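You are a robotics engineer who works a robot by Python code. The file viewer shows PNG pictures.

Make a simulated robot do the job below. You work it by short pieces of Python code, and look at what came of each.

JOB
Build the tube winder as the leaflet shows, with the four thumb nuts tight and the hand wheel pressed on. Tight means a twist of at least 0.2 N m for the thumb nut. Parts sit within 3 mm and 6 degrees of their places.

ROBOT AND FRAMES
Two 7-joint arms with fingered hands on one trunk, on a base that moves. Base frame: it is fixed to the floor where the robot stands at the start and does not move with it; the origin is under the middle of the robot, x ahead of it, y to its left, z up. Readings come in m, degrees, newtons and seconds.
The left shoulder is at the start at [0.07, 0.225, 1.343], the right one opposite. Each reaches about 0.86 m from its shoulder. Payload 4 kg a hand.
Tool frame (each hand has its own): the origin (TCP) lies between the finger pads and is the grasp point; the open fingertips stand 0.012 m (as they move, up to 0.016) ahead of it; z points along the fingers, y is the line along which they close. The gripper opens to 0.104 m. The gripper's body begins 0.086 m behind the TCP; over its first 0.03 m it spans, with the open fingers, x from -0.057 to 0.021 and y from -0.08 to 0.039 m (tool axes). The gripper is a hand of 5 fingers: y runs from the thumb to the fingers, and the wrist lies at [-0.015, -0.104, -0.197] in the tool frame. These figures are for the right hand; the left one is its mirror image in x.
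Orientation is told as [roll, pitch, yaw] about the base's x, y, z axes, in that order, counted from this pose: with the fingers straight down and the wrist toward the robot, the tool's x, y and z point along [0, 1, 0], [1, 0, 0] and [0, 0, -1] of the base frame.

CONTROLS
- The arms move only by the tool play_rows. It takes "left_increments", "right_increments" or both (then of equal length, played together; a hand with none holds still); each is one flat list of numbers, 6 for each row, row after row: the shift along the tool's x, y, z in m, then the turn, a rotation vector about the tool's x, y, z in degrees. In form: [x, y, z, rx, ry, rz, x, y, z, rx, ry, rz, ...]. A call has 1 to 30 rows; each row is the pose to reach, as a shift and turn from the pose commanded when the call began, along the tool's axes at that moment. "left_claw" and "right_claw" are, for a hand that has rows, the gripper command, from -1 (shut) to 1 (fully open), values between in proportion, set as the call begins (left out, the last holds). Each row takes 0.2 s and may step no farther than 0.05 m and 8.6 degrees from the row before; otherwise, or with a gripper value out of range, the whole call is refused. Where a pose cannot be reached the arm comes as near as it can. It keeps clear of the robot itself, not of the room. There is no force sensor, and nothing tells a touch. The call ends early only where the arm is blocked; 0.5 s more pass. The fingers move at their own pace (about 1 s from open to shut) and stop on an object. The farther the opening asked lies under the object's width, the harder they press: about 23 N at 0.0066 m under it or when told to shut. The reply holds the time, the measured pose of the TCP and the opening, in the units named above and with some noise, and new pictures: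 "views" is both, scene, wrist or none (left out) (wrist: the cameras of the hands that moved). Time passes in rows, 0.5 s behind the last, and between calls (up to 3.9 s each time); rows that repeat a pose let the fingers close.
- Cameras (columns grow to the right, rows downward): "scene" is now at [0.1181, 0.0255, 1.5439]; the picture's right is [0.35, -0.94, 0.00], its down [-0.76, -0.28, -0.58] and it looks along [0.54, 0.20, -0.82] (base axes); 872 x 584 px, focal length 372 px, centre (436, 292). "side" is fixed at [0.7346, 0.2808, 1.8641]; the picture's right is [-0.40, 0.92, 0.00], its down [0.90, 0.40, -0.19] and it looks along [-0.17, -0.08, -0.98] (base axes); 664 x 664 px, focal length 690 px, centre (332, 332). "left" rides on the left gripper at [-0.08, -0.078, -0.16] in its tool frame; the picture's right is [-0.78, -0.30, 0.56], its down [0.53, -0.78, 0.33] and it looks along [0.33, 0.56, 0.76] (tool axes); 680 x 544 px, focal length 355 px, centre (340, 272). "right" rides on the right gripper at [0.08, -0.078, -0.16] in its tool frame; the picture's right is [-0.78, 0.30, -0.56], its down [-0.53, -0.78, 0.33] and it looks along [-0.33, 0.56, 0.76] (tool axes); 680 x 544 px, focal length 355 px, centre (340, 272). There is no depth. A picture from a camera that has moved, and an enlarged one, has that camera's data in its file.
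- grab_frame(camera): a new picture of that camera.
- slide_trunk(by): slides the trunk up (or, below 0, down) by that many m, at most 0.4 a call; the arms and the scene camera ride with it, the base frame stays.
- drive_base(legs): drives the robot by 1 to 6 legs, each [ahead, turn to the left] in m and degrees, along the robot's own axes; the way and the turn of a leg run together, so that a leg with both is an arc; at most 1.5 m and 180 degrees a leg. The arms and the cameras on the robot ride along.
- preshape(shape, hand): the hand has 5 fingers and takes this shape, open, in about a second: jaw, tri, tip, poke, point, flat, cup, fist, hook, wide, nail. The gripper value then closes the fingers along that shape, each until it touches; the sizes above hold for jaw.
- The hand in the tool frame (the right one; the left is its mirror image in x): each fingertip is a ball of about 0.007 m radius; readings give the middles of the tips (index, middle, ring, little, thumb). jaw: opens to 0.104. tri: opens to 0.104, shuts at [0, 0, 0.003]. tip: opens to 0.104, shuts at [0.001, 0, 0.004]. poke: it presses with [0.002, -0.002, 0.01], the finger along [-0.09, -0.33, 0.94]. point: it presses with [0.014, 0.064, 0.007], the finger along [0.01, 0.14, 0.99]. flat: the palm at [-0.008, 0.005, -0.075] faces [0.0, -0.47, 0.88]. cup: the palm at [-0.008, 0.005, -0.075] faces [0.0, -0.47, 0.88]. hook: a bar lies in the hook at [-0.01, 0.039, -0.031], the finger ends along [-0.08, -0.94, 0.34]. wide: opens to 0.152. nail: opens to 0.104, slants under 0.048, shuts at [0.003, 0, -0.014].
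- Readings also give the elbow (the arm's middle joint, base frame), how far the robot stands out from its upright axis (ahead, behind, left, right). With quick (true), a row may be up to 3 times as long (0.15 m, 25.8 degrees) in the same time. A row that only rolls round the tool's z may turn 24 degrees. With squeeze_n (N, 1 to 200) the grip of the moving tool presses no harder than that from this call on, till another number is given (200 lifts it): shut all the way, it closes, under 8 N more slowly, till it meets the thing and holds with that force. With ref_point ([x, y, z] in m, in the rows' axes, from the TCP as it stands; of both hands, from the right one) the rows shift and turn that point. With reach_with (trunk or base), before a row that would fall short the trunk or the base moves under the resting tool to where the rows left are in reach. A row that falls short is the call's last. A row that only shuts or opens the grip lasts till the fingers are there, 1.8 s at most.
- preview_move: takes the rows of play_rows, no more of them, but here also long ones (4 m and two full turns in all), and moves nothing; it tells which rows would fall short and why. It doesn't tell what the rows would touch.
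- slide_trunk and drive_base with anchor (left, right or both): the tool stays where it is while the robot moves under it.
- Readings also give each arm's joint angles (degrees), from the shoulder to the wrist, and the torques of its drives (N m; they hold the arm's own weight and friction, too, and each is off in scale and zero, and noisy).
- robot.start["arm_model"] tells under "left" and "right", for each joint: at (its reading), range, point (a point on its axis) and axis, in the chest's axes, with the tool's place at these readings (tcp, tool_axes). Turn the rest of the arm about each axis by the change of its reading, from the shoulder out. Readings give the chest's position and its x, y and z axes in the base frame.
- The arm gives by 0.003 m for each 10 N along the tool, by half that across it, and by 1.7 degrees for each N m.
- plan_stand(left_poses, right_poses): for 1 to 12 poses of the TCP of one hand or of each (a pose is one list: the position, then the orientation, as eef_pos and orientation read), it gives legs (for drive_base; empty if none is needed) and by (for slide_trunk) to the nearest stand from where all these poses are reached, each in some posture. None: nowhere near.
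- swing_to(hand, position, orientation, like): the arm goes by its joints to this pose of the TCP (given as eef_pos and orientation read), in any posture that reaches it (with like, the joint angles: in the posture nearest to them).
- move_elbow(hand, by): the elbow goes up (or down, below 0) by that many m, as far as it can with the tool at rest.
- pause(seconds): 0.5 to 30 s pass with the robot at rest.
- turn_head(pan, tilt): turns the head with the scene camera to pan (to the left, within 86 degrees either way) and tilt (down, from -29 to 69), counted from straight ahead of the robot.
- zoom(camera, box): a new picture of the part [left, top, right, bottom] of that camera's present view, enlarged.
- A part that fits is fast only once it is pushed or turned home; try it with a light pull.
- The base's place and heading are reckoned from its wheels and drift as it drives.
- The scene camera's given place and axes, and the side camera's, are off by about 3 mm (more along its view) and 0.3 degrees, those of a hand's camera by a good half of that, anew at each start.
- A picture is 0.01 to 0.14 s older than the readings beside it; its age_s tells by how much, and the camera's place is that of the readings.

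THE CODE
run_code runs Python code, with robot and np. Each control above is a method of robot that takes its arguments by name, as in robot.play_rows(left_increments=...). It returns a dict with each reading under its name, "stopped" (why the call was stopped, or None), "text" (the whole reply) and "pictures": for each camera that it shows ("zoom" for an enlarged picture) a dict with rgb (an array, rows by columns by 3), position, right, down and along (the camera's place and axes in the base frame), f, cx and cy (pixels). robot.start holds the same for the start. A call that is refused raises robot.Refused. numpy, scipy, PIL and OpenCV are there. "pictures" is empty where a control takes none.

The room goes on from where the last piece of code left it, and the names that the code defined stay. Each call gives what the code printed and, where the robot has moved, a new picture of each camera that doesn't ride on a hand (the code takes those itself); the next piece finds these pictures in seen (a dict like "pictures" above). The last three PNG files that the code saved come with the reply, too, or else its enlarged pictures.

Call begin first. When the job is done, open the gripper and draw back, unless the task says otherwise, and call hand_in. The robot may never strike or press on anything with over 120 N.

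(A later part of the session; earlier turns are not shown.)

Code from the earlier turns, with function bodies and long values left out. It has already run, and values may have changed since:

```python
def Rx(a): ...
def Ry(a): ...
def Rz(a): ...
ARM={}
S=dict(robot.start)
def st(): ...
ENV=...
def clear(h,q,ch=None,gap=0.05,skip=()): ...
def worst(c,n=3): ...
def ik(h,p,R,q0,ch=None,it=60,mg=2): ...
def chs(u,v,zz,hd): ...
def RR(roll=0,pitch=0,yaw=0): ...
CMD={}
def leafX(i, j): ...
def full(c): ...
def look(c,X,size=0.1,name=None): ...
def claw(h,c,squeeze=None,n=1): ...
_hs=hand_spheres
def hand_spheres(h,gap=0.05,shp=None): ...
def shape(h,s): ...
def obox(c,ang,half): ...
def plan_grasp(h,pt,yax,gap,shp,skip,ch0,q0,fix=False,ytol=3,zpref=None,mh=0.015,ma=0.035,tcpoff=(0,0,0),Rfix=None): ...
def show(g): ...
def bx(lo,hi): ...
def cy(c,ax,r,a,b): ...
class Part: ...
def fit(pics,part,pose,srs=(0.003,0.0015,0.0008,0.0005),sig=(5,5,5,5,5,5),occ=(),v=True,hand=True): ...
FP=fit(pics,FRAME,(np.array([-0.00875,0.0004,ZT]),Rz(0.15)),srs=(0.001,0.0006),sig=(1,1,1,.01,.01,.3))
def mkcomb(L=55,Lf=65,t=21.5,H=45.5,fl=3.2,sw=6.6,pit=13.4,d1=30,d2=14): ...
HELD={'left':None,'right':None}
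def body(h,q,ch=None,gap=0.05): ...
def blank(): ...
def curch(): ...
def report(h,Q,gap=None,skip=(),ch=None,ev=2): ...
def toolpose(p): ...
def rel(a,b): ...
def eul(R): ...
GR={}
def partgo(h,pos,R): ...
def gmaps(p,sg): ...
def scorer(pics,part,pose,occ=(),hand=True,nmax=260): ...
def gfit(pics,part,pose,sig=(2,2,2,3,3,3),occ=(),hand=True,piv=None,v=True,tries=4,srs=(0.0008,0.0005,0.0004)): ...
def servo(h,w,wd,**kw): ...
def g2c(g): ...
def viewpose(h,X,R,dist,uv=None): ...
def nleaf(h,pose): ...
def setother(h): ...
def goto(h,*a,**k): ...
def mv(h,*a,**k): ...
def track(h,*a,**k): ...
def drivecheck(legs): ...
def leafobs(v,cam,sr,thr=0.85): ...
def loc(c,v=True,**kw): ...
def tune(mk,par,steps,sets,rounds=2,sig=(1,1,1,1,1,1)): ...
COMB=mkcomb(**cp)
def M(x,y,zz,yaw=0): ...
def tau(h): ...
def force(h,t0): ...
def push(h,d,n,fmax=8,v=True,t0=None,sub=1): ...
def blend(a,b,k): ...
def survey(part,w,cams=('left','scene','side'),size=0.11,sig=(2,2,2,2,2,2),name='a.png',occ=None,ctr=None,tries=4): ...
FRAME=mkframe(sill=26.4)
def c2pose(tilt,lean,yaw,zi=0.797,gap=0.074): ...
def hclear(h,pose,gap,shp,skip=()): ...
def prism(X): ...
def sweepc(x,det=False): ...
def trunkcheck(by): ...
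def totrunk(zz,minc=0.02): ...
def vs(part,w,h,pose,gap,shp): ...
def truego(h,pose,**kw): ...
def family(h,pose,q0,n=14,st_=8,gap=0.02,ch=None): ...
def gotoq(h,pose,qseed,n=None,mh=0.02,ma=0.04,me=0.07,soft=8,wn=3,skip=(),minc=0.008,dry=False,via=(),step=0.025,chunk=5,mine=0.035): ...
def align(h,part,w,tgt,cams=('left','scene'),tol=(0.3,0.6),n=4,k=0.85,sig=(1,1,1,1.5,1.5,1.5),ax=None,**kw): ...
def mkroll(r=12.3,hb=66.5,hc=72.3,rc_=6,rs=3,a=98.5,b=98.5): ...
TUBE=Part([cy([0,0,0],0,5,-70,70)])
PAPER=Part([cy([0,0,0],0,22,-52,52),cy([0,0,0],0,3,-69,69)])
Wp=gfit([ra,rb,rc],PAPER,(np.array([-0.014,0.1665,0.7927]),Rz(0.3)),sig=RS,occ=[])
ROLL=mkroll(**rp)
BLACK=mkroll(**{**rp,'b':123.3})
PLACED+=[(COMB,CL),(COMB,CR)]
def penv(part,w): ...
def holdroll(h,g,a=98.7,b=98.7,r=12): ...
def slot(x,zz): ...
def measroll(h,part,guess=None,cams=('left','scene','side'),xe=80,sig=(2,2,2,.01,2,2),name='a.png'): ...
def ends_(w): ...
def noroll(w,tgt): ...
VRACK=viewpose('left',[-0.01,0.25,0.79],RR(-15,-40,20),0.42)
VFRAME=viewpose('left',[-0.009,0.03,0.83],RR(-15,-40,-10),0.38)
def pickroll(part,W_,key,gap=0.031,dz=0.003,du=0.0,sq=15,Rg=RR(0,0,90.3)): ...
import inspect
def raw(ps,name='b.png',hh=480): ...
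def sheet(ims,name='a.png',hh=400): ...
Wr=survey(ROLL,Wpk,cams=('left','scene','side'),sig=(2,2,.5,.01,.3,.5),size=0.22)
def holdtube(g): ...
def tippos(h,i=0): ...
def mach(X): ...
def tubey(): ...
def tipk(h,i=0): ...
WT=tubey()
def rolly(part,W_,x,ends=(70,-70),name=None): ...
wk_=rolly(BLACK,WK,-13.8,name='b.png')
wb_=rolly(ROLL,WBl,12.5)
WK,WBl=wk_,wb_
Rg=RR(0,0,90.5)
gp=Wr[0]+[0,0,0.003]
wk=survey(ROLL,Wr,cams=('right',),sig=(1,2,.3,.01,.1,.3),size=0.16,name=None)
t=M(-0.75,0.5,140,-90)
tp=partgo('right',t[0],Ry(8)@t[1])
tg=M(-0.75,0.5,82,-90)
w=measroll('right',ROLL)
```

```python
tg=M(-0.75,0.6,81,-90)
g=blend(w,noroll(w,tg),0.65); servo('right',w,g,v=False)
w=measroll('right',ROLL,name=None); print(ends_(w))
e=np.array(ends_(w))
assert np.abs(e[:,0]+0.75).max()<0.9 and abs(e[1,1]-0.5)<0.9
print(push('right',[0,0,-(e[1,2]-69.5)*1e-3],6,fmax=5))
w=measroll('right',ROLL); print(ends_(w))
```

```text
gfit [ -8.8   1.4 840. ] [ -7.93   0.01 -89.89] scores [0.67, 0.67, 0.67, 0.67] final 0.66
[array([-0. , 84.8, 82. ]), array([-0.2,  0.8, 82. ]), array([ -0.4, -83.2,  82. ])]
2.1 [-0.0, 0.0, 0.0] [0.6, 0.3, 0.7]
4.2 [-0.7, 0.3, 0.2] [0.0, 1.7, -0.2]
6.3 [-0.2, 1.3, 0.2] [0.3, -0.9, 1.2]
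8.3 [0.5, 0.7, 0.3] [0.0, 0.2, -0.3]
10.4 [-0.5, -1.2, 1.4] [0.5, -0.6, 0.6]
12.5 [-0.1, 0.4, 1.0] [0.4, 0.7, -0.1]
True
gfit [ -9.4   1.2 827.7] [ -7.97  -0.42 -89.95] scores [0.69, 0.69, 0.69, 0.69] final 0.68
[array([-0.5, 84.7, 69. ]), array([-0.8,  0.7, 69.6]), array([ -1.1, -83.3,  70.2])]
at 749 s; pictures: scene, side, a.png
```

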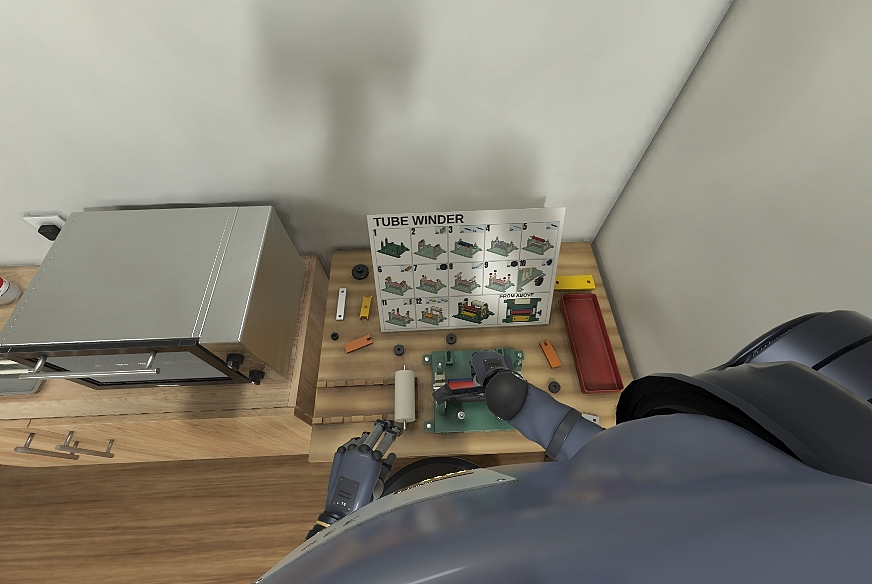

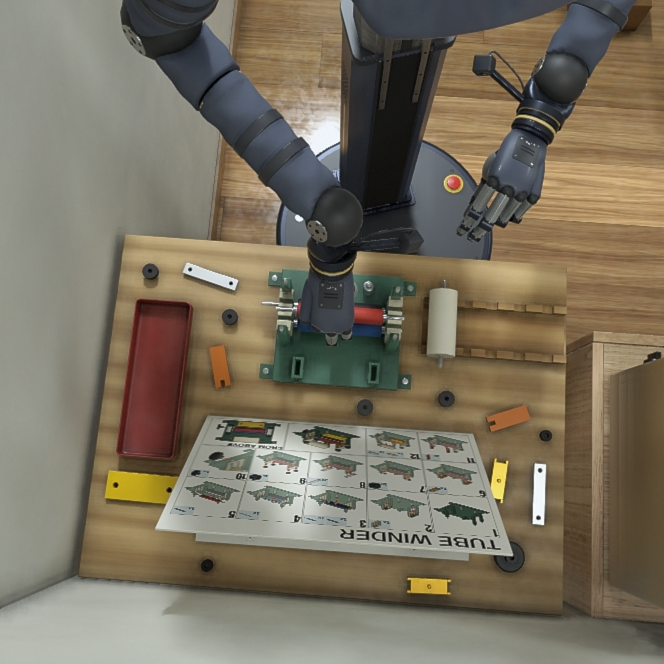

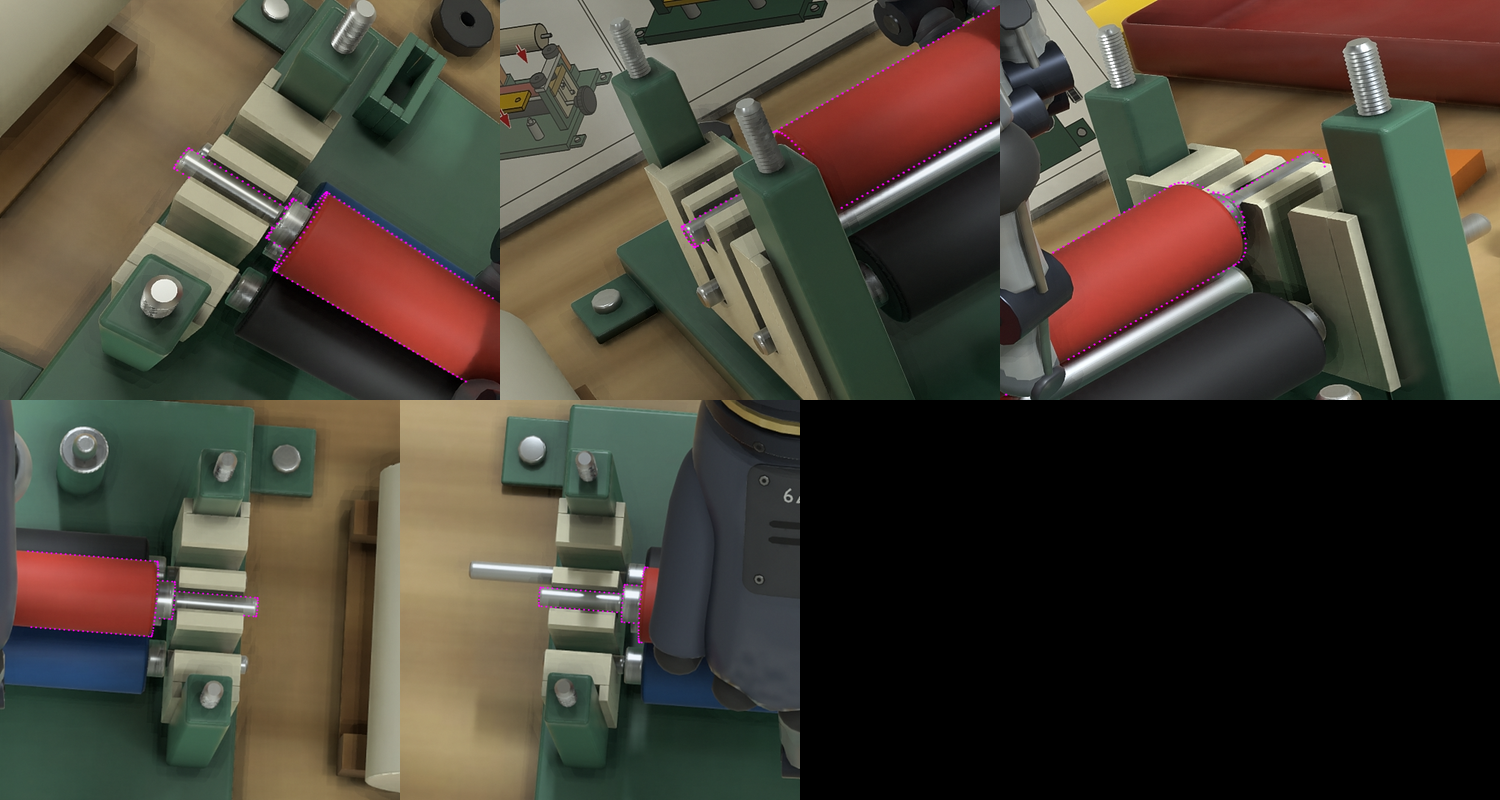

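```python
print(push('right',[0,0,-0.0015],2,fmax=4))
print(claw('right',g2c(0.033),n=4)); HELD['right']=None
print(push('right',[0,0,0.025],4,fmax=6,v=False))
mv('right',d=[0,0,0.06],free=False,check=False,v=False)
WR=survey(ROLL,M(-0.75,0.6,68.4,-90),cams=('left','scene','side','right'),sig=(1,1,1,1,.01,1),size=0.22)
print(ends_(WR))
PLACED.append((ROLL,WR));ENV['red']=penv(ROLL,WR)
# leaflet steps 6-10 once more
for c in ('left',): loc(c,v=False)
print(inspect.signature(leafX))
```

```text
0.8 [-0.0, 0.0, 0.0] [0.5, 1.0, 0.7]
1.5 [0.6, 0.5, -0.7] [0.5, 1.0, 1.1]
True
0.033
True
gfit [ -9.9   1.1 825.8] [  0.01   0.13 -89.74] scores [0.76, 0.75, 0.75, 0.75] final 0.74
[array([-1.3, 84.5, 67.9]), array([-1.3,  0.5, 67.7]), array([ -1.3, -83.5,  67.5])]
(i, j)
at 756 s; pictures: scene, side, a.png
```

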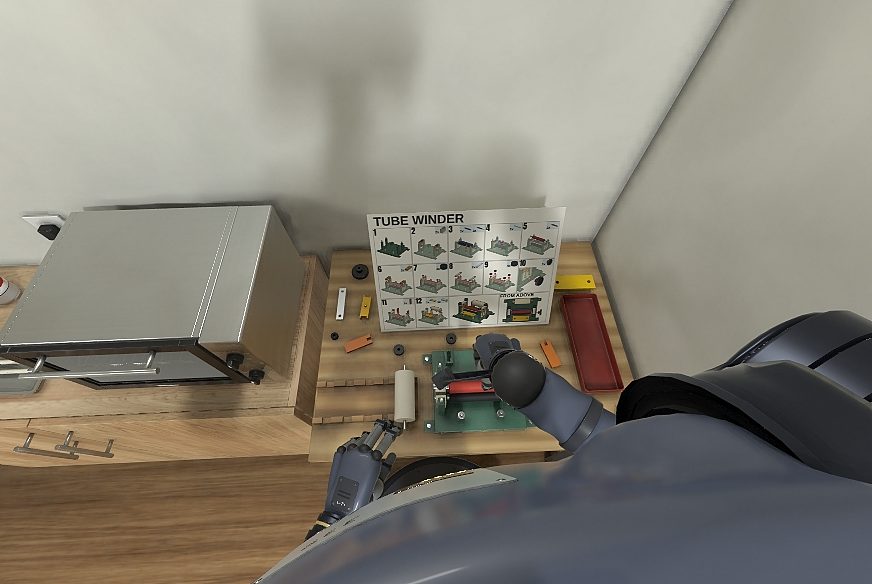

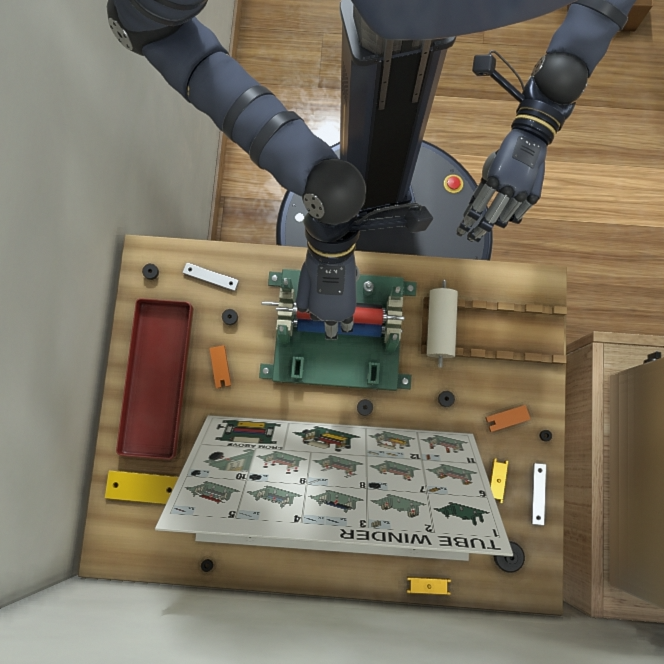

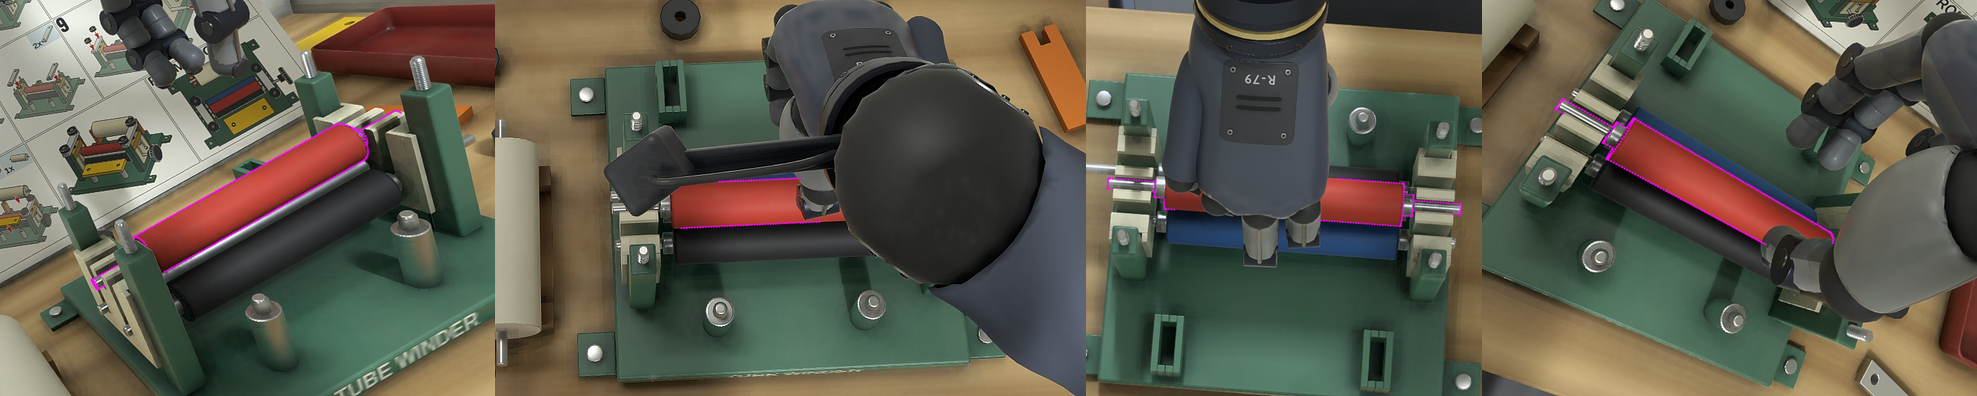

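```python
g=full('left')
def leafpt(v,s):  # s: 0 bottom .. 1 top
    return np.array([0.154+0.152*s,v,0.762+(1.026-0.762)*s])
ps=[look('left',leafpt(0.224-0.421*(k+0.5)/5,0.5),0.1) for k in range(4)]
sheet(ps[:2],'a.png',hh=700); sheet(ps[2:],'b.png',hh=700)
cl=np.array([0.220,0.269,0.765]);cb=np.array([0.387,0.169,0.765])
sheet([look('left',cl,0.09),look('scene',cl,0.09),look('side',cl,0.09),look('side',cb,0.09)],'c.png',hh=500)
```

```text
at 756 s; pictures: a.png, b.png, c.png
```

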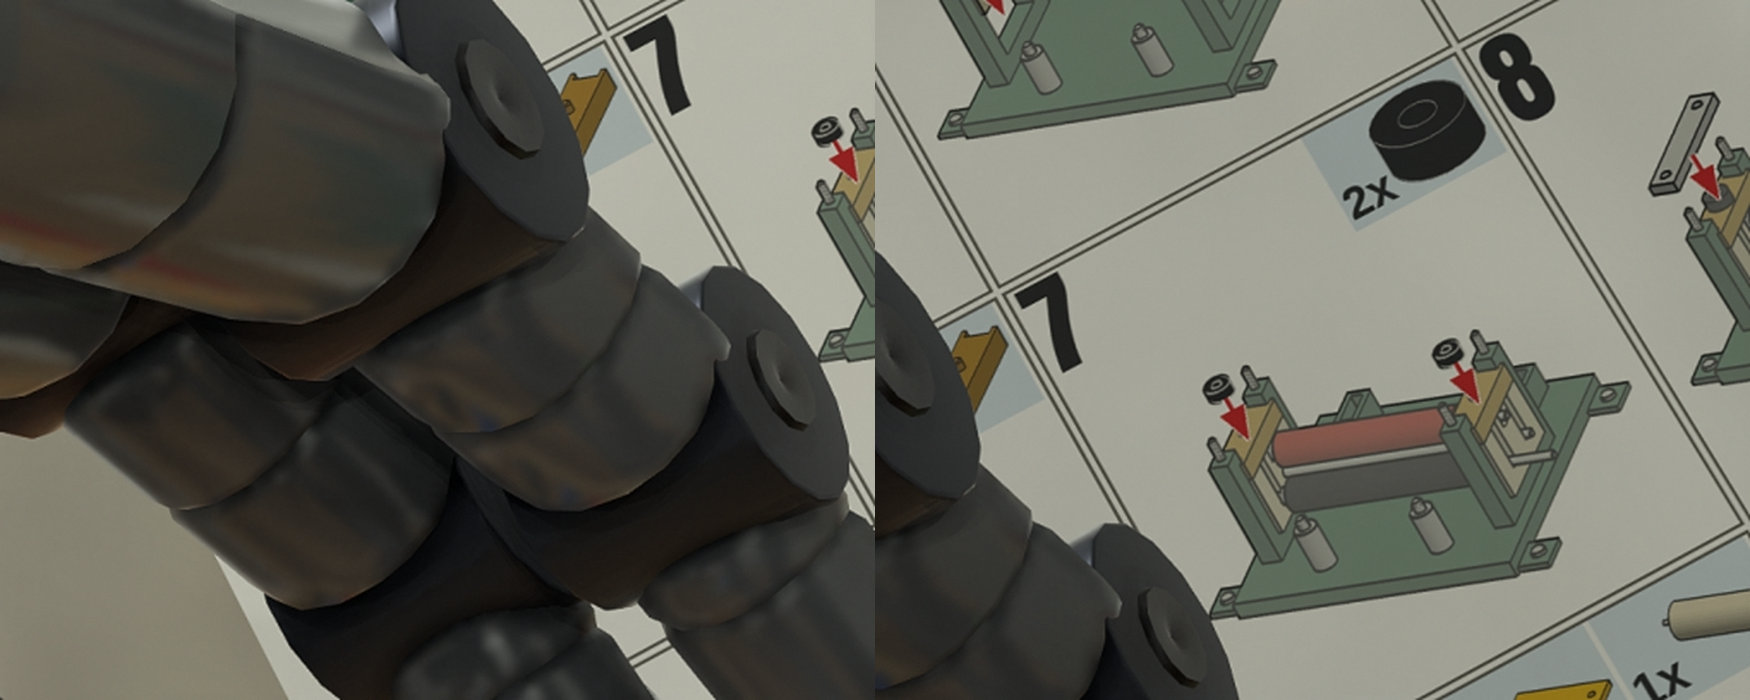

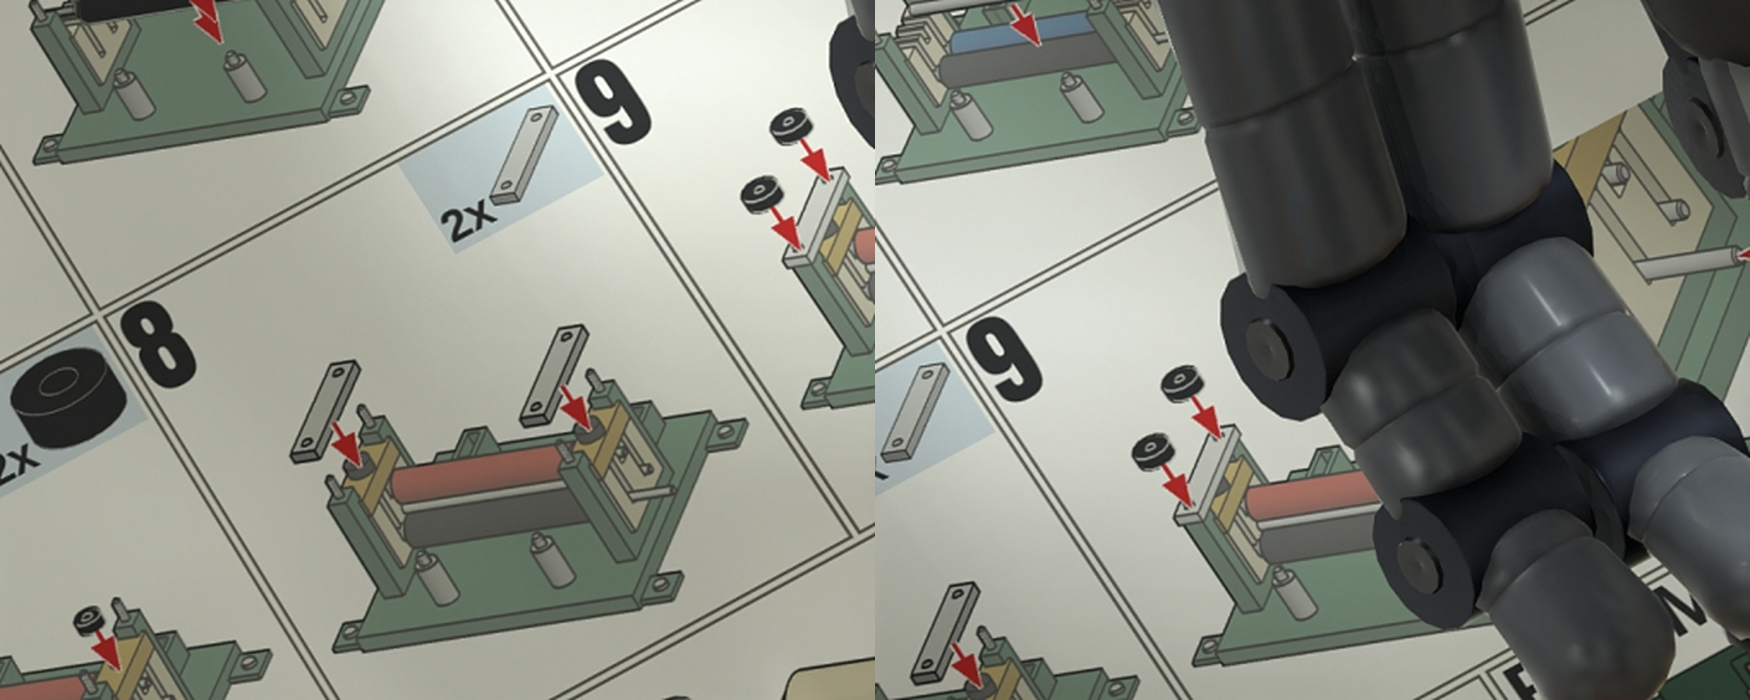

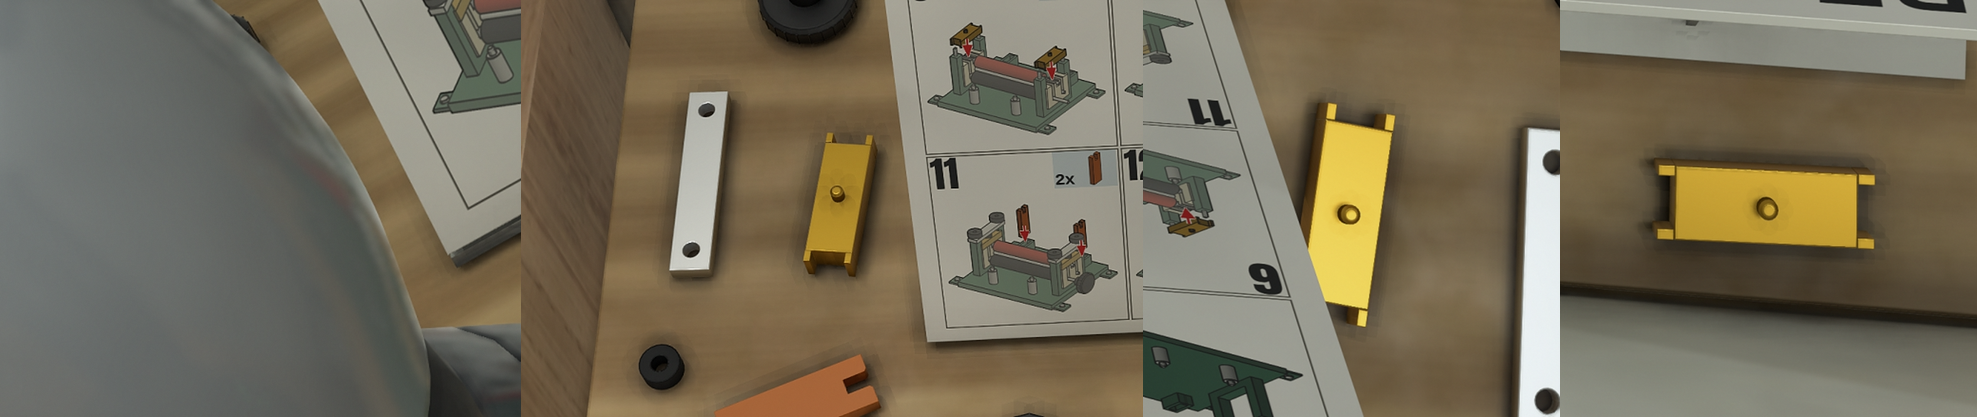

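```python
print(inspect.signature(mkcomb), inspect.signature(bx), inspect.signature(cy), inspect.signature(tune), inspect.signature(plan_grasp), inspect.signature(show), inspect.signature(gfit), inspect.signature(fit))
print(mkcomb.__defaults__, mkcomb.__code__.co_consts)
print(COMB.X.min(0)*1000,COMB.X.max(0)*1000)
print([a for a in dir(COMB) if not a.startswith('__')])
for a in ('prims','P','ps'):
    if hasattr(COMB,a): print(getattr(COMB,a))
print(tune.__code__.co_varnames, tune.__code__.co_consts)
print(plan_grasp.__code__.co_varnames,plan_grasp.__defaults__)
blank()
```

```text
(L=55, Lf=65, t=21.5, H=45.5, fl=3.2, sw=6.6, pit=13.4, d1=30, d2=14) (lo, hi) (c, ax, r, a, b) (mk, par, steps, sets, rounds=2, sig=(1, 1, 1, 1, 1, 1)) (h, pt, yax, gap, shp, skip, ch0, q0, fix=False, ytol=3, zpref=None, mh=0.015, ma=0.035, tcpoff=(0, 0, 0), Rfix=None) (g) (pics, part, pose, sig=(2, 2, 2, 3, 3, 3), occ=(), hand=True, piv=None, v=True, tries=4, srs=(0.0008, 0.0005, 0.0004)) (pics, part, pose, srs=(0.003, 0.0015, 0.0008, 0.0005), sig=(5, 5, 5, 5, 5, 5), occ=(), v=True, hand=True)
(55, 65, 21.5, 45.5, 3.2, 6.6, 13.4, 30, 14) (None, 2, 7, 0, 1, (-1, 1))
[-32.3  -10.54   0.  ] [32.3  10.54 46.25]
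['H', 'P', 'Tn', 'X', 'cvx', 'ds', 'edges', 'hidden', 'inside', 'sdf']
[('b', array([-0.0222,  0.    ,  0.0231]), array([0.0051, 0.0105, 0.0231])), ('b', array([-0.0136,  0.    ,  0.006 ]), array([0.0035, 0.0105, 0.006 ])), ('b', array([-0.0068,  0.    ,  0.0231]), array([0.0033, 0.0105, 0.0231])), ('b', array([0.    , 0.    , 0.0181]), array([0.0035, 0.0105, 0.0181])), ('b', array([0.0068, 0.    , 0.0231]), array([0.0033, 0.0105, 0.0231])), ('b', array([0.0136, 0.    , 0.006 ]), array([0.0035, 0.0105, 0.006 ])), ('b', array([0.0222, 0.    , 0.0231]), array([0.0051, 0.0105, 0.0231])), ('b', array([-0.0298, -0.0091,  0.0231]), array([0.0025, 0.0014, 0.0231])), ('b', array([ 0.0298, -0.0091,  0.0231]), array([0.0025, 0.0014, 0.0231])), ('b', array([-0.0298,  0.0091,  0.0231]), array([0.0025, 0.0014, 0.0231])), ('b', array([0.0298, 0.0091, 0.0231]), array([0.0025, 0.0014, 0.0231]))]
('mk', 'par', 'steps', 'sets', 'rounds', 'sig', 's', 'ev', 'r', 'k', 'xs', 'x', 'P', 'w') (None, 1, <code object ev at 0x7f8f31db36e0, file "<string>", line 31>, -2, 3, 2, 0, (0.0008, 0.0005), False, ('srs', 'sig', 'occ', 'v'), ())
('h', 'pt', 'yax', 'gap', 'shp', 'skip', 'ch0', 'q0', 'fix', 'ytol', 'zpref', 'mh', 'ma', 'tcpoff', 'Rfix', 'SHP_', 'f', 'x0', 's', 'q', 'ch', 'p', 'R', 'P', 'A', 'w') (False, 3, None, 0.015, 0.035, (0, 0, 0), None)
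at 756 s; pictures: a.png
```

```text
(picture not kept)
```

```python
def mkcap(L=54.6,Lf=64.6,t=21.1,H=14,fl=2.8,pr=2.7,ph=6):
    P=[bx([-L/2,-t/2,0],[L/2,t/2,H]),cy([0,0,0],2,pr,H-1,H+ph)]
    for sx in(-1,1):
        for sy in(-1,1):
            xs=sorted([sx*L/2,sx*Lf/2]);ys=sorted([sy*(t/2-fl),sy*t/2]);P.append(bx([xs[0],ys[0],0],[xs[1],ys[1],H]))
    return Part(P)
CAP=mkcap()
print(CAP.X.min(0),CAP.X.max(0))
WcL=survey(CAP,(np.array([0.220,0.269,0.758]),Rz(0)),cams=('scene','side'),sig=(3,3,.1,.01,.01,4),occ=[],size=0.1,name='a.png')
WcB=survey(CAP,(np.array([0.387,0.169,0.758]),Rz(90)),cams=('side',),sig=(3,3,.1,.01,.01,4),occ=[],size=0.1,name='b.png')
ENV['paper']=penv(PAPER,Wp)
for lean in (0,10,15,20,25):
    R=Rx(-lean)@RR(0,0,-90); gp=WcL[0]+[0,0,0.012]
    print(lean,R[:,2].round(2),worst(hclear('left',(gp,R),0.030,'tri',('other',)),4))
```

```text
[-0.0323 -0.0106  0.    ] [0.0323 0.0106 0.02  ]
gfit [222.  265.5 758. ] [ 0.   -0.   -6.23] scores [0.7, 0.7, 0.7, 0.7] final 0.69
gfit [385.3 166.8 758. ] [ 0.    0.   92.02] scores [0.72, 0.72, 0.72, 0.72] final 0.71
Traceback (most recent call last):
  File "code140", line 14, in <module>
    print(lean,R[:,2].round(2),worst(hclear('left',(gp,R),0.030,'tri',('other',)),4))
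                                     ~~~~~~^^^^^^^^^^^^^^^^^^^^^^^^^^^^^^^^^^^^^^
  File "code64", line 7, in hclear
    Hs,Hr=hand_spheres(h,gap,shp);X=pose[0]+Hs@pose[1].T;o={}
          ~~~~~~~~~~~~^^^^^^^^^^^
ValueError: setting an array element with a sequence. The requested array has an inhomogeneous shape after 2 dimensions. The detected shape was (2, 3) + inhomogeneous part.
at 756 s; pictures: a.png, b.png
```

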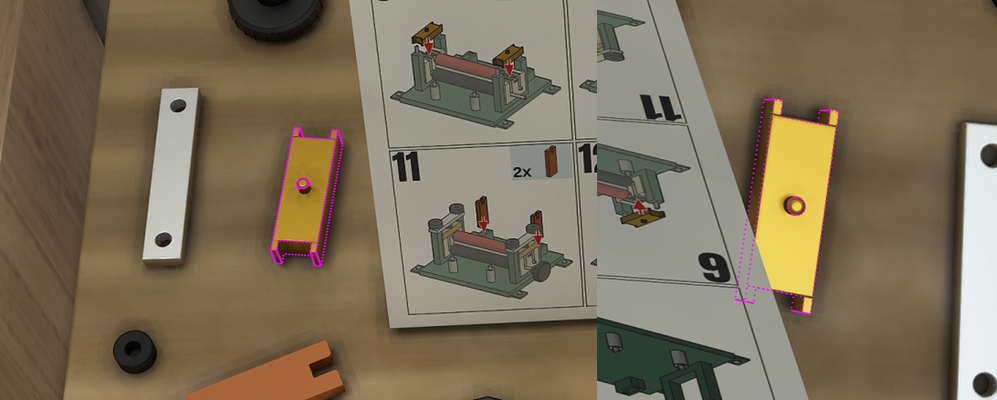

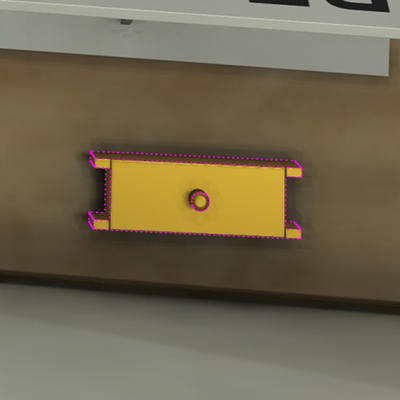

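```python
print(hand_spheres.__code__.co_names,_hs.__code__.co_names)
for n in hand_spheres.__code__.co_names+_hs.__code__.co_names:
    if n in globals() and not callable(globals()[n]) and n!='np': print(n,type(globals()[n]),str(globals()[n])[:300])
import dis
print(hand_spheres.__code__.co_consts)
blank()
```

```text
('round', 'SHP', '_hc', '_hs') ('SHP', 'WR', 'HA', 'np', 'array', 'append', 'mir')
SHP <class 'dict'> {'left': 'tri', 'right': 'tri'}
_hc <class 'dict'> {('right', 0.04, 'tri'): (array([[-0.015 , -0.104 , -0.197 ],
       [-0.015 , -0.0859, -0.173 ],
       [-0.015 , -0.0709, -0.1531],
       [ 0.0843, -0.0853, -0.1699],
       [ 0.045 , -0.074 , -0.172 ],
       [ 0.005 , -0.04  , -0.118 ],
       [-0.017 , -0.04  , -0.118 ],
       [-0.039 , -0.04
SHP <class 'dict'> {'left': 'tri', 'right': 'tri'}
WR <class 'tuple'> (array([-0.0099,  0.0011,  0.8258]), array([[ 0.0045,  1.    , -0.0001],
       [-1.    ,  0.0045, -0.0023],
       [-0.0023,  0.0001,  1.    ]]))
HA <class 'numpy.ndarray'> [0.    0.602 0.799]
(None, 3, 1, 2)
at 756 s; pictures: a.png
```

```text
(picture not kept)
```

```python
WRd=WR; WR=np.array([-0.015,-0.104,-0.197])
import types
def allnames(co):
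    s=set(i.argval for i in dis.get_instructions(co) if i.opname in('LOAD_GLOBAL','LOAD_NAME'))
    for c_ in co.co_consts:
        if isinstance(c_,types.CodeType): s|=allnames(c_)
    return s
used={}
fs=[(k,v) for k,v in globals().items() if isinstance(v,types.FunctionType) and v.__globals__ is globals()]+[('Part.'+k,v) for k,v in vars(Part).items() if isinstance(v,types.FunctionType)]
for k,v in fs:
    for n in allnames(v.__code__):
        if n in globals() and not callable(globals()[n]) and not isinstance(globals()[n],types.ModuleType): used.setdefault(n,[]).append(k)
print({k:v[:3] for k,v in used.items()})
print([ (n,type(globals()[n]).__name__) for k,v in fs for n in allnames(v.__code__) if n in ('z','T','B','M','tr','pj','go','fit','st','sv','err','rel','inv','frame','tri','ray','lin','vs','cy','bx','force','tau','push','loc','look','full') and not callable(globals()[n])])
for lean in (0,10,15,20,25):
    R=Rz(-6.2)@Rx(-lean)@RR(0,0,-90); gp=WcL[0]+[0,0,0.012]
    print(lean,R[:,2].round(2),worst(hclear('left',(gp,R),0.030,'tri',('other',)),4))
blank()
```

```text
{'robot': ['z', 'play', 'grab'], 'RT': ['T', 'B', 'hline'], 'O': ['T', 'B', 'reloc'], 'R0': ['ori2R', 'R2ori', 'tor'], 'ARM': ['fk', 'ik', 'plan_grasp'], 'LOG': ['upd'], 'S': ['upd', 'meas', 'chest'], '_hc': ['hand_spheres'], 'SHP': ['hand_spheres', 'shape', '_hs'], 'HELD': ['body', 'hold', 'holdroll'], 'ENV': ['clear', 'plan_grasp', 'traj'], 'NS': ['resync', 'learn', 'swing'], 'CMD': ['resync', 'play', 'err'], 'SZ': ['hires', 'look', 'measroll'], 'MN': ['toolfromcam', 'toolpose', 'viewpose'], 'LO': ['leafX'], 'RL': ['leafX'], 'RES': ['leafX', 'leafP'], 'nv': ['unpack'], 'X0': ['unpack', 'resid'], 'npt': ['unpack'], 'C0': ['resid'], 'OBS': ['resid'], 'V': ['resid'], 'LR': ['leafP', 'gus', 'prism'],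 'LC': ['leafP'], '_XG': ['rect2'], 'SIDE': ['campose', 'loc'], 'MO': ['campose', 'toolpose'], 'REF': ['locate', 'leafobs'], 'HW': ['locate', 'leafobs'], 'CX': ['locate', 'nleaf', 'leafobs'], 'CS': ['locate', 'leafobs'], 'POSE': ['loc', 'setpose', 'reloc'], 'PLACED': ['loc', 'measure', 'survey'], 'FRAME': ['loc', 'measure', 'survey'], 'FP': ['loc', 'measure', 'M'], 'WR': ['_hs'], 'HA': ['_hs'], 'GR': ['hold', 'inhand', 'partgo'], 'HX': ['sweepc'], 'xs': ['holdtube'], 'WT': ['tubey'], 'TUBE': ['tubey']}
[]
0 [ 0.  0. -1.] [(0.001, 'table', 26), (0.005, 'leaf', 21), (0.0308, 'oven', 0), (0.0489, 'wheel', 45)]
10 [-0.02 -0.17 -0.98] [(-0.0017, 'oven', 0), (-0.0017, 'table', 19), (0.0169, 'leaf', 23), (0.0476, 'wheel', 45)]
15 [-0.03 -0.26 -0.97] [(-0.0164, 'oven', 0), (-0.0035, 'table', 19), (0.0197, 'leaf', 22), (0.0467, 'wheel', 45)]
20 [-0.04 -0.34 -0.94] [(-0.03, 'oven', 0), (-0.0053, 'table', 19), (0.0222, 'leaf', 22), (0.0456, 'wheel', 45)]
25 [-0.05 -0.42 -0.91] [(-0.0423, 'oven', 0), (-0.007, 'table', 19), (0.0253, 'leaf', 22), (0.0445, 'wheel', 45)]
at 756 s; pictures: a.png
```

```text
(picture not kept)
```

```python
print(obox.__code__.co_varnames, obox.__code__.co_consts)
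def boxenv(c,yaw,half):
    c=np.array(c,float);Rm=Rz(yaw);half=np.array(half,float)
    def f(X):
        d=np.abs((X-c)@Rm)-half;return np.linalg.norm(np.maximum(d,0),axis=-1)+np.minimum(d.max(-1),0)
    return f
ENV['barL']=boxenv([0.2365,0.336,0.762],0,[0.046,0.01,0.004])
ENV['spacerL']=boxenv([0.145,0.340,0.763],0,[0.009,0.009,0.005])
ENV['orangeL']=boxenv([0.123,0.281,0.762],-70,[0.036,0.012,0.004])
ENV['nutL']=boxenv([0.100,0.182,0.764],0,[0.012,0.012,0.006])
ENV['nutB']=boxenv([0.124,0.051,0.764],0,[0.012,0.012,0.006])
for lean,pit,dx in ((2,0,0),(3,0,0),(3,8,0),(3,-8,0),(3,0,-0.005)):
    R=Rz(-6.2)@Ry(pit)@Rx(-lean)@RR(0,0,-90); gp=WcL[0]+[dx,0,0.0135]
    print(lean,pit,R[:,2].round(2),worst(hclear('left',(gp,R),0.029,'tri',('other',)),4))
R=Rz(-6.2)@Rx(-3)@RR(0,0,-90); gp=WcL[0]+[0,0,0.0135]
for dz in (0.02,0.04,0.06,0.1,0.15): print(dz,worst(hclear('left',(gp+[-dz*0.3,0,dz],R),0.029,'tri',('other',)),3))
claw('left',g2c(0.029),n=2)
goto('left',(gp+[-0.025,0,0.07],R),dry=True)
print(report('left',goto.Q))
blank()
```

```text
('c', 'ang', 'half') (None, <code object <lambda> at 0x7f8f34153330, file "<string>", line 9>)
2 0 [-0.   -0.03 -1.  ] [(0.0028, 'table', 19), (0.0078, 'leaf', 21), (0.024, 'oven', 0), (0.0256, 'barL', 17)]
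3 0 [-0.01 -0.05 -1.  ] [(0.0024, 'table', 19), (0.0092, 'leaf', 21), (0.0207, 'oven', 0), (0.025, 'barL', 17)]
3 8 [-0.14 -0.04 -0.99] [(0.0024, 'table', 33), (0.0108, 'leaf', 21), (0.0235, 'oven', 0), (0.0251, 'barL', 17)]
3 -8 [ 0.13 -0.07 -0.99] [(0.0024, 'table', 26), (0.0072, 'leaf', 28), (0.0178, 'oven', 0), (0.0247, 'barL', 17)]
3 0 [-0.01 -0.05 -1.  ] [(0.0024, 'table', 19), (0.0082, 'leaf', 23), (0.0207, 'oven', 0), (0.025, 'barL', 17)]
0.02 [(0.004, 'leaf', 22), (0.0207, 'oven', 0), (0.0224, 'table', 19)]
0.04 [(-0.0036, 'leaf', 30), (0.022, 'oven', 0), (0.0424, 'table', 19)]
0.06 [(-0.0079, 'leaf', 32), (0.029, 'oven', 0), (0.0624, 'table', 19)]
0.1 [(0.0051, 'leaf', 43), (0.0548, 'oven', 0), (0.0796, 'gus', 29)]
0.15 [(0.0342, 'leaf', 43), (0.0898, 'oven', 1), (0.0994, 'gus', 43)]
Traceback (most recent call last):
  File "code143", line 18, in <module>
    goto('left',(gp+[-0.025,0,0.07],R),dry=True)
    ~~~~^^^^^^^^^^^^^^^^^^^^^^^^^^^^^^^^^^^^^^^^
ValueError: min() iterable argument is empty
at 757 s; pictures: scene, side
```

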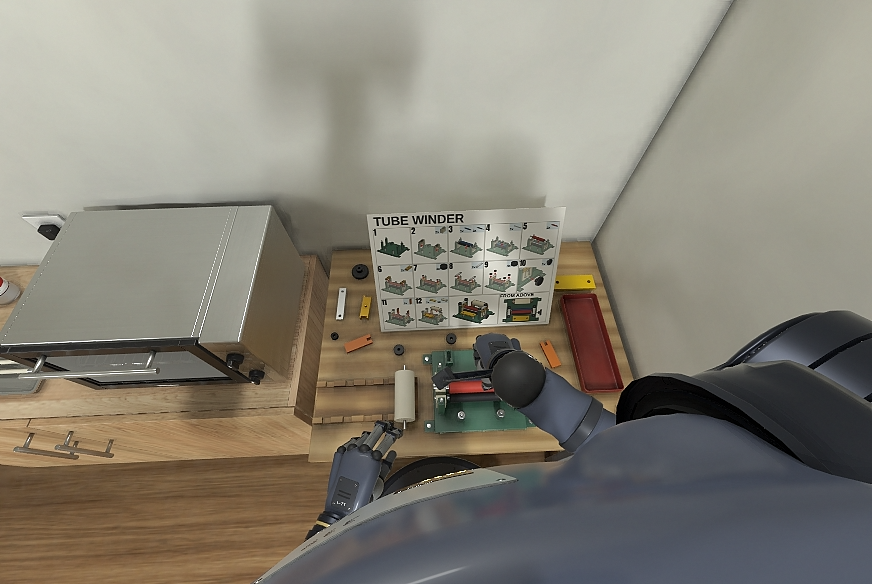

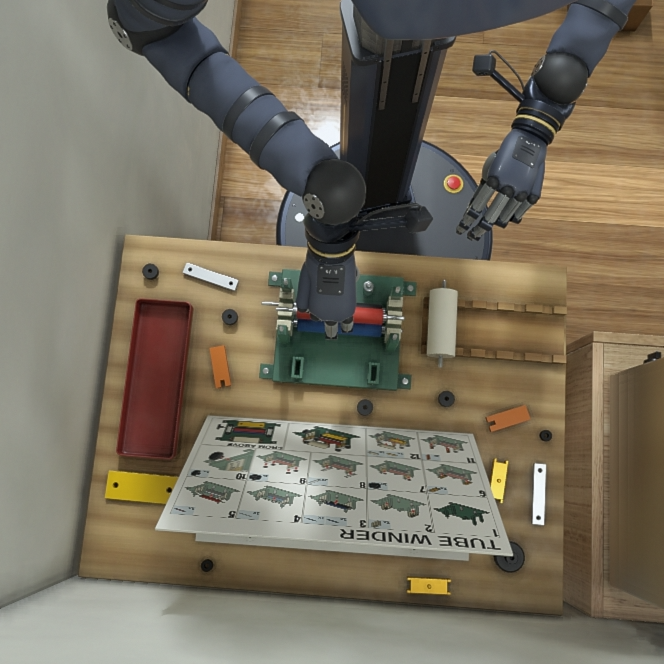

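```python
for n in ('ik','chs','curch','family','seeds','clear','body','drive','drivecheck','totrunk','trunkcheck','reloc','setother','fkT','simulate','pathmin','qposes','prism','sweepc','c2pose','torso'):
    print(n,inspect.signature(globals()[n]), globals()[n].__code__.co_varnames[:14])
print(curch())
am=robot.start['arm_model']['left']
print([(j['range']) for j in am['joints']] if 'joints' in am else am.keys())
print(ARM['left'])
blank()
```

```text
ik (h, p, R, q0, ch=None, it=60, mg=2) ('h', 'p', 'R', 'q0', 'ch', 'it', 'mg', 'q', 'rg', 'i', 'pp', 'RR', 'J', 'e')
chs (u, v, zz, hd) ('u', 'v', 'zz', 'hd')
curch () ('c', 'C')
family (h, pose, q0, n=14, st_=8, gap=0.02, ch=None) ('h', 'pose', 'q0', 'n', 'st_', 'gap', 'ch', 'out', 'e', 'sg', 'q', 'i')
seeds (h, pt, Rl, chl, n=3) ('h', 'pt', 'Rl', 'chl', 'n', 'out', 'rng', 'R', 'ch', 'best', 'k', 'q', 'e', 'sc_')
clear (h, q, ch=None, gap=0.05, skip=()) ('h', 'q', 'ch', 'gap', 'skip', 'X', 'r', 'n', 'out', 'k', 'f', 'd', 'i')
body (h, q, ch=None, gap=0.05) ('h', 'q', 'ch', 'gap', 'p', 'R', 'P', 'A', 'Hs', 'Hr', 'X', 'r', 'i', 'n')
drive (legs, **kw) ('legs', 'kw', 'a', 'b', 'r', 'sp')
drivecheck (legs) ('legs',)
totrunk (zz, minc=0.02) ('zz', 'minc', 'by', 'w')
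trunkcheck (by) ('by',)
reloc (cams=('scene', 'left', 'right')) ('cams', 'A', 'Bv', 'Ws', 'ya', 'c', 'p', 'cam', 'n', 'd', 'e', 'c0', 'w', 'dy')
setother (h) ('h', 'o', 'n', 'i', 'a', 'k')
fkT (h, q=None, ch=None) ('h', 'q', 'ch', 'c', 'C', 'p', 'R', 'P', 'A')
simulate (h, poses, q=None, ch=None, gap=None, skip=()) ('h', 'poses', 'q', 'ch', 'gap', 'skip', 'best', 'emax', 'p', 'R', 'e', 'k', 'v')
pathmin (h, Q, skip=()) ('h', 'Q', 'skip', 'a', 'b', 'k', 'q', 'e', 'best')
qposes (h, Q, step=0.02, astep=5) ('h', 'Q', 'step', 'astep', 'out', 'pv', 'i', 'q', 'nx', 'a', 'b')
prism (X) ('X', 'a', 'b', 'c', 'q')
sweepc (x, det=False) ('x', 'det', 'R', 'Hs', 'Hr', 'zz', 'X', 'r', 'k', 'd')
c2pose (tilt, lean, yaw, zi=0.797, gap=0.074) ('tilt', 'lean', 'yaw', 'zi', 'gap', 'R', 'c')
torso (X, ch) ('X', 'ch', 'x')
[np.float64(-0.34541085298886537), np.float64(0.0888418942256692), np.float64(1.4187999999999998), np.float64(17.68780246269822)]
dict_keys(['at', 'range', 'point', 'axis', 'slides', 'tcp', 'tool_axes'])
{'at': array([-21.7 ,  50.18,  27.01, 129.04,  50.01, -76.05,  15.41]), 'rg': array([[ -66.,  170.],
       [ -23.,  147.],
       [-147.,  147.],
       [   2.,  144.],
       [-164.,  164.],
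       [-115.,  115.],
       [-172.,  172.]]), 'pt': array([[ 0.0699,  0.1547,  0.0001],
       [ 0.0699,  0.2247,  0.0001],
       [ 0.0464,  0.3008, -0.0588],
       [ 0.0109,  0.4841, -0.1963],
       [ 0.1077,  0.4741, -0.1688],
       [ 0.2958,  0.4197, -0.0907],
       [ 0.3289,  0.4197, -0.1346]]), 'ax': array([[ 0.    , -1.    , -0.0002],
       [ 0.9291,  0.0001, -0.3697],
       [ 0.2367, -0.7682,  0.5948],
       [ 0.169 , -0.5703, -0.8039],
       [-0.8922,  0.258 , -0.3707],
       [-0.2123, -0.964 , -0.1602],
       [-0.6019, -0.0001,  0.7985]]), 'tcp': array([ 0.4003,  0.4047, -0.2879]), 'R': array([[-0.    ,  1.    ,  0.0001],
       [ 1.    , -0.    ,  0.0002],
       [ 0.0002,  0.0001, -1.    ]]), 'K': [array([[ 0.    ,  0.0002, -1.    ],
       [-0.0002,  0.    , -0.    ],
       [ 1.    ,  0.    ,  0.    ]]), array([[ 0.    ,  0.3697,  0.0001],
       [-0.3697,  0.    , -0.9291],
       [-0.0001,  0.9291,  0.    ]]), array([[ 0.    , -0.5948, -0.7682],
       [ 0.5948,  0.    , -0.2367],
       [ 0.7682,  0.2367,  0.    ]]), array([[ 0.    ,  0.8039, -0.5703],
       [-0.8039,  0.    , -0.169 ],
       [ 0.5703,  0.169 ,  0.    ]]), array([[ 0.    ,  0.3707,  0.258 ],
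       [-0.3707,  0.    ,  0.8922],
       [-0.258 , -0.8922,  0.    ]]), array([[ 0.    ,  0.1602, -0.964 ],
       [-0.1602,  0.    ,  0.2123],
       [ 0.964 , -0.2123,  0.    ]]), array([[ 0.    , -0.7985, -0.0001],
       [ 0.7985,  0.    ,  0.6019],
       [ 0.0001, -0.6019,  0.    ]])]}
at 757 s; pictures: a.png
```

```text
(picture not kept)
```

```python
print(ik('left',*CMD['left'],np.array(S['left_joints'] if 'left_joints' in S else [-38,25,-35,106,10,17,-2],float)))
print([k for k in S.keys()])
print(chs(*curch()))
print(clear('left',np.array([-38,25,-35,106,10,17,-2.]),chs(*curch()),0.03))
r_=body('left',np.array([-38,25,-35,106,10,17,-2.]),chs(*curch()),0.03); print(r_[2], r_[1])
blank()
```

```text
(array([-38.5929,  25.0057, -34.8681, 106.7921,   9.9272,  16.5224,  -2.253 ]), np.float64(1.8000143384240238e-07))
['stopped', 'text', 'time', 'left_eef_pos', 'left_orientation', 'left_finger_gap', 'left_shape', 'left_fingertips', 'left_joint angles', 'left_joint torques', 'left_elbow', 'right_eef_pos', 'right_orientation', 'right_finger_gap', 'right_shape', 'right_fingertips', 'right_joint angles', 'right_joint torques', 'right_elbow', 'trunk travel left (down, up)', 'robot x, y, heading', 'stands out', 'chest position', 'chest axes', 'head pan, tilt', 'pictures', 'arm_model', "left joints allow a turn about the tool's z of", "right joints allow a turn about the tool's z of", 'right hand out of reach, approached as far as the arm can', 'stopped (right hand)']
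(array([-0.3454,  0.0888,  1.4188]), array([[ 0.9527, -0.3038,  0.    ],
       [ 0.3038,  0.9527,  0.    ],
       [ 0.    ,  0.    ,  1.    ]]))
{'back': (0.513, 'hand31'), 'rwall': (0.525, 'hand3'), 'table': (0.149, 'hand19'), 'counter': (0.275, 'hand45'), 'oven': (0.242, 'hand13'), 'leaf': (0.306, 'hand33'), 'postL': (0.109, 'hand26'), 'postR': (0.248, 'hand26'), 'tray': (0.427, 'hand26'), 'capB': (0.508, 'hand33'), 'wheel': (0.453, 'hand33'), 'plate': (0.164, 'hand19'), 'pins': (0.171, 'hand26'), 'socks': (0.24, 'hand26'), 'gus': (0.313, 'hand33'), 'spacerB': (0.606, 'hand26'), 'other': (0.125, 'hand22'), 'rails': (0.15, 'hand19'), 'paper': (0.122, 'hand19'), 'black': (0.172, 'hand26'), 'blue': (0.187, 'hand33'), 'tube': (0.182, 'hand26'), 'red': (0.16, 'hand26'), 'barL': (0.37, 'hand33'), 'spacerL': (0.329, 'hand33'), 'orangeL': (0.29, 'hand33'), 'nutL': (0.253, 'hand33'), 'nutB': (0.295, 'hand33')}
['hand0', 'hand1', 'hand2', 'hand3', 'hand4', 'hand5', 'hand6', 'hand7', 'hand8', 'hand9', 'hand10', 'hand11', 'hand12', 'hand13', 'hand14', 'hand15', 'hand16', 'hand17', 'hand18', 'hand19', 'hand20', 'hand21', 'hand22', 'hand23', 'hand24', 'hand25', 'hand26', 'hand27', 'hand28', 'hand29', 'hand30', 'hand31', 'hand32', 'hand33', 'hand34', 'hand35', 'hand36', 'hand37', 'hand38', 'hand39', 'hand40', 'hand41', 'hand42', 'hand43', 'hand44', 'hand45', 'hand46', 'hand47', 'hand48', 'up0', 'up1', 'up2', 'up3', 'up4', 'up5', 'up6', 'fore0', 'fore1', 'fore2', 'fore3', 'fore4', 'fore5', 'fore6'] [0.04  0.038 0.034 0.023 0.012 0.019 0.019 0.019 0.019 0.019 0.019 0.019 0.019 0.019 0.016 0.011 0.011 0.008 0.008 0.007 0.007 0.01  0.008 0.008 0.007 0.007
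 0.007 0.007 0.01  0.008 0.008 0.008 0.008 0.007 0.007 0.01  0.008 0.008 0.008 0.008 0.007 0.007 0.01  0.008 0.008 0.008 0.008 0.007 0.007 0.07  0.065 0.058
 0.055 0.055 0.056 0.06  0.058 0.052 0.048 0.046 0.044 0.042 0.038]
at 757 s; pictures: a.png
```

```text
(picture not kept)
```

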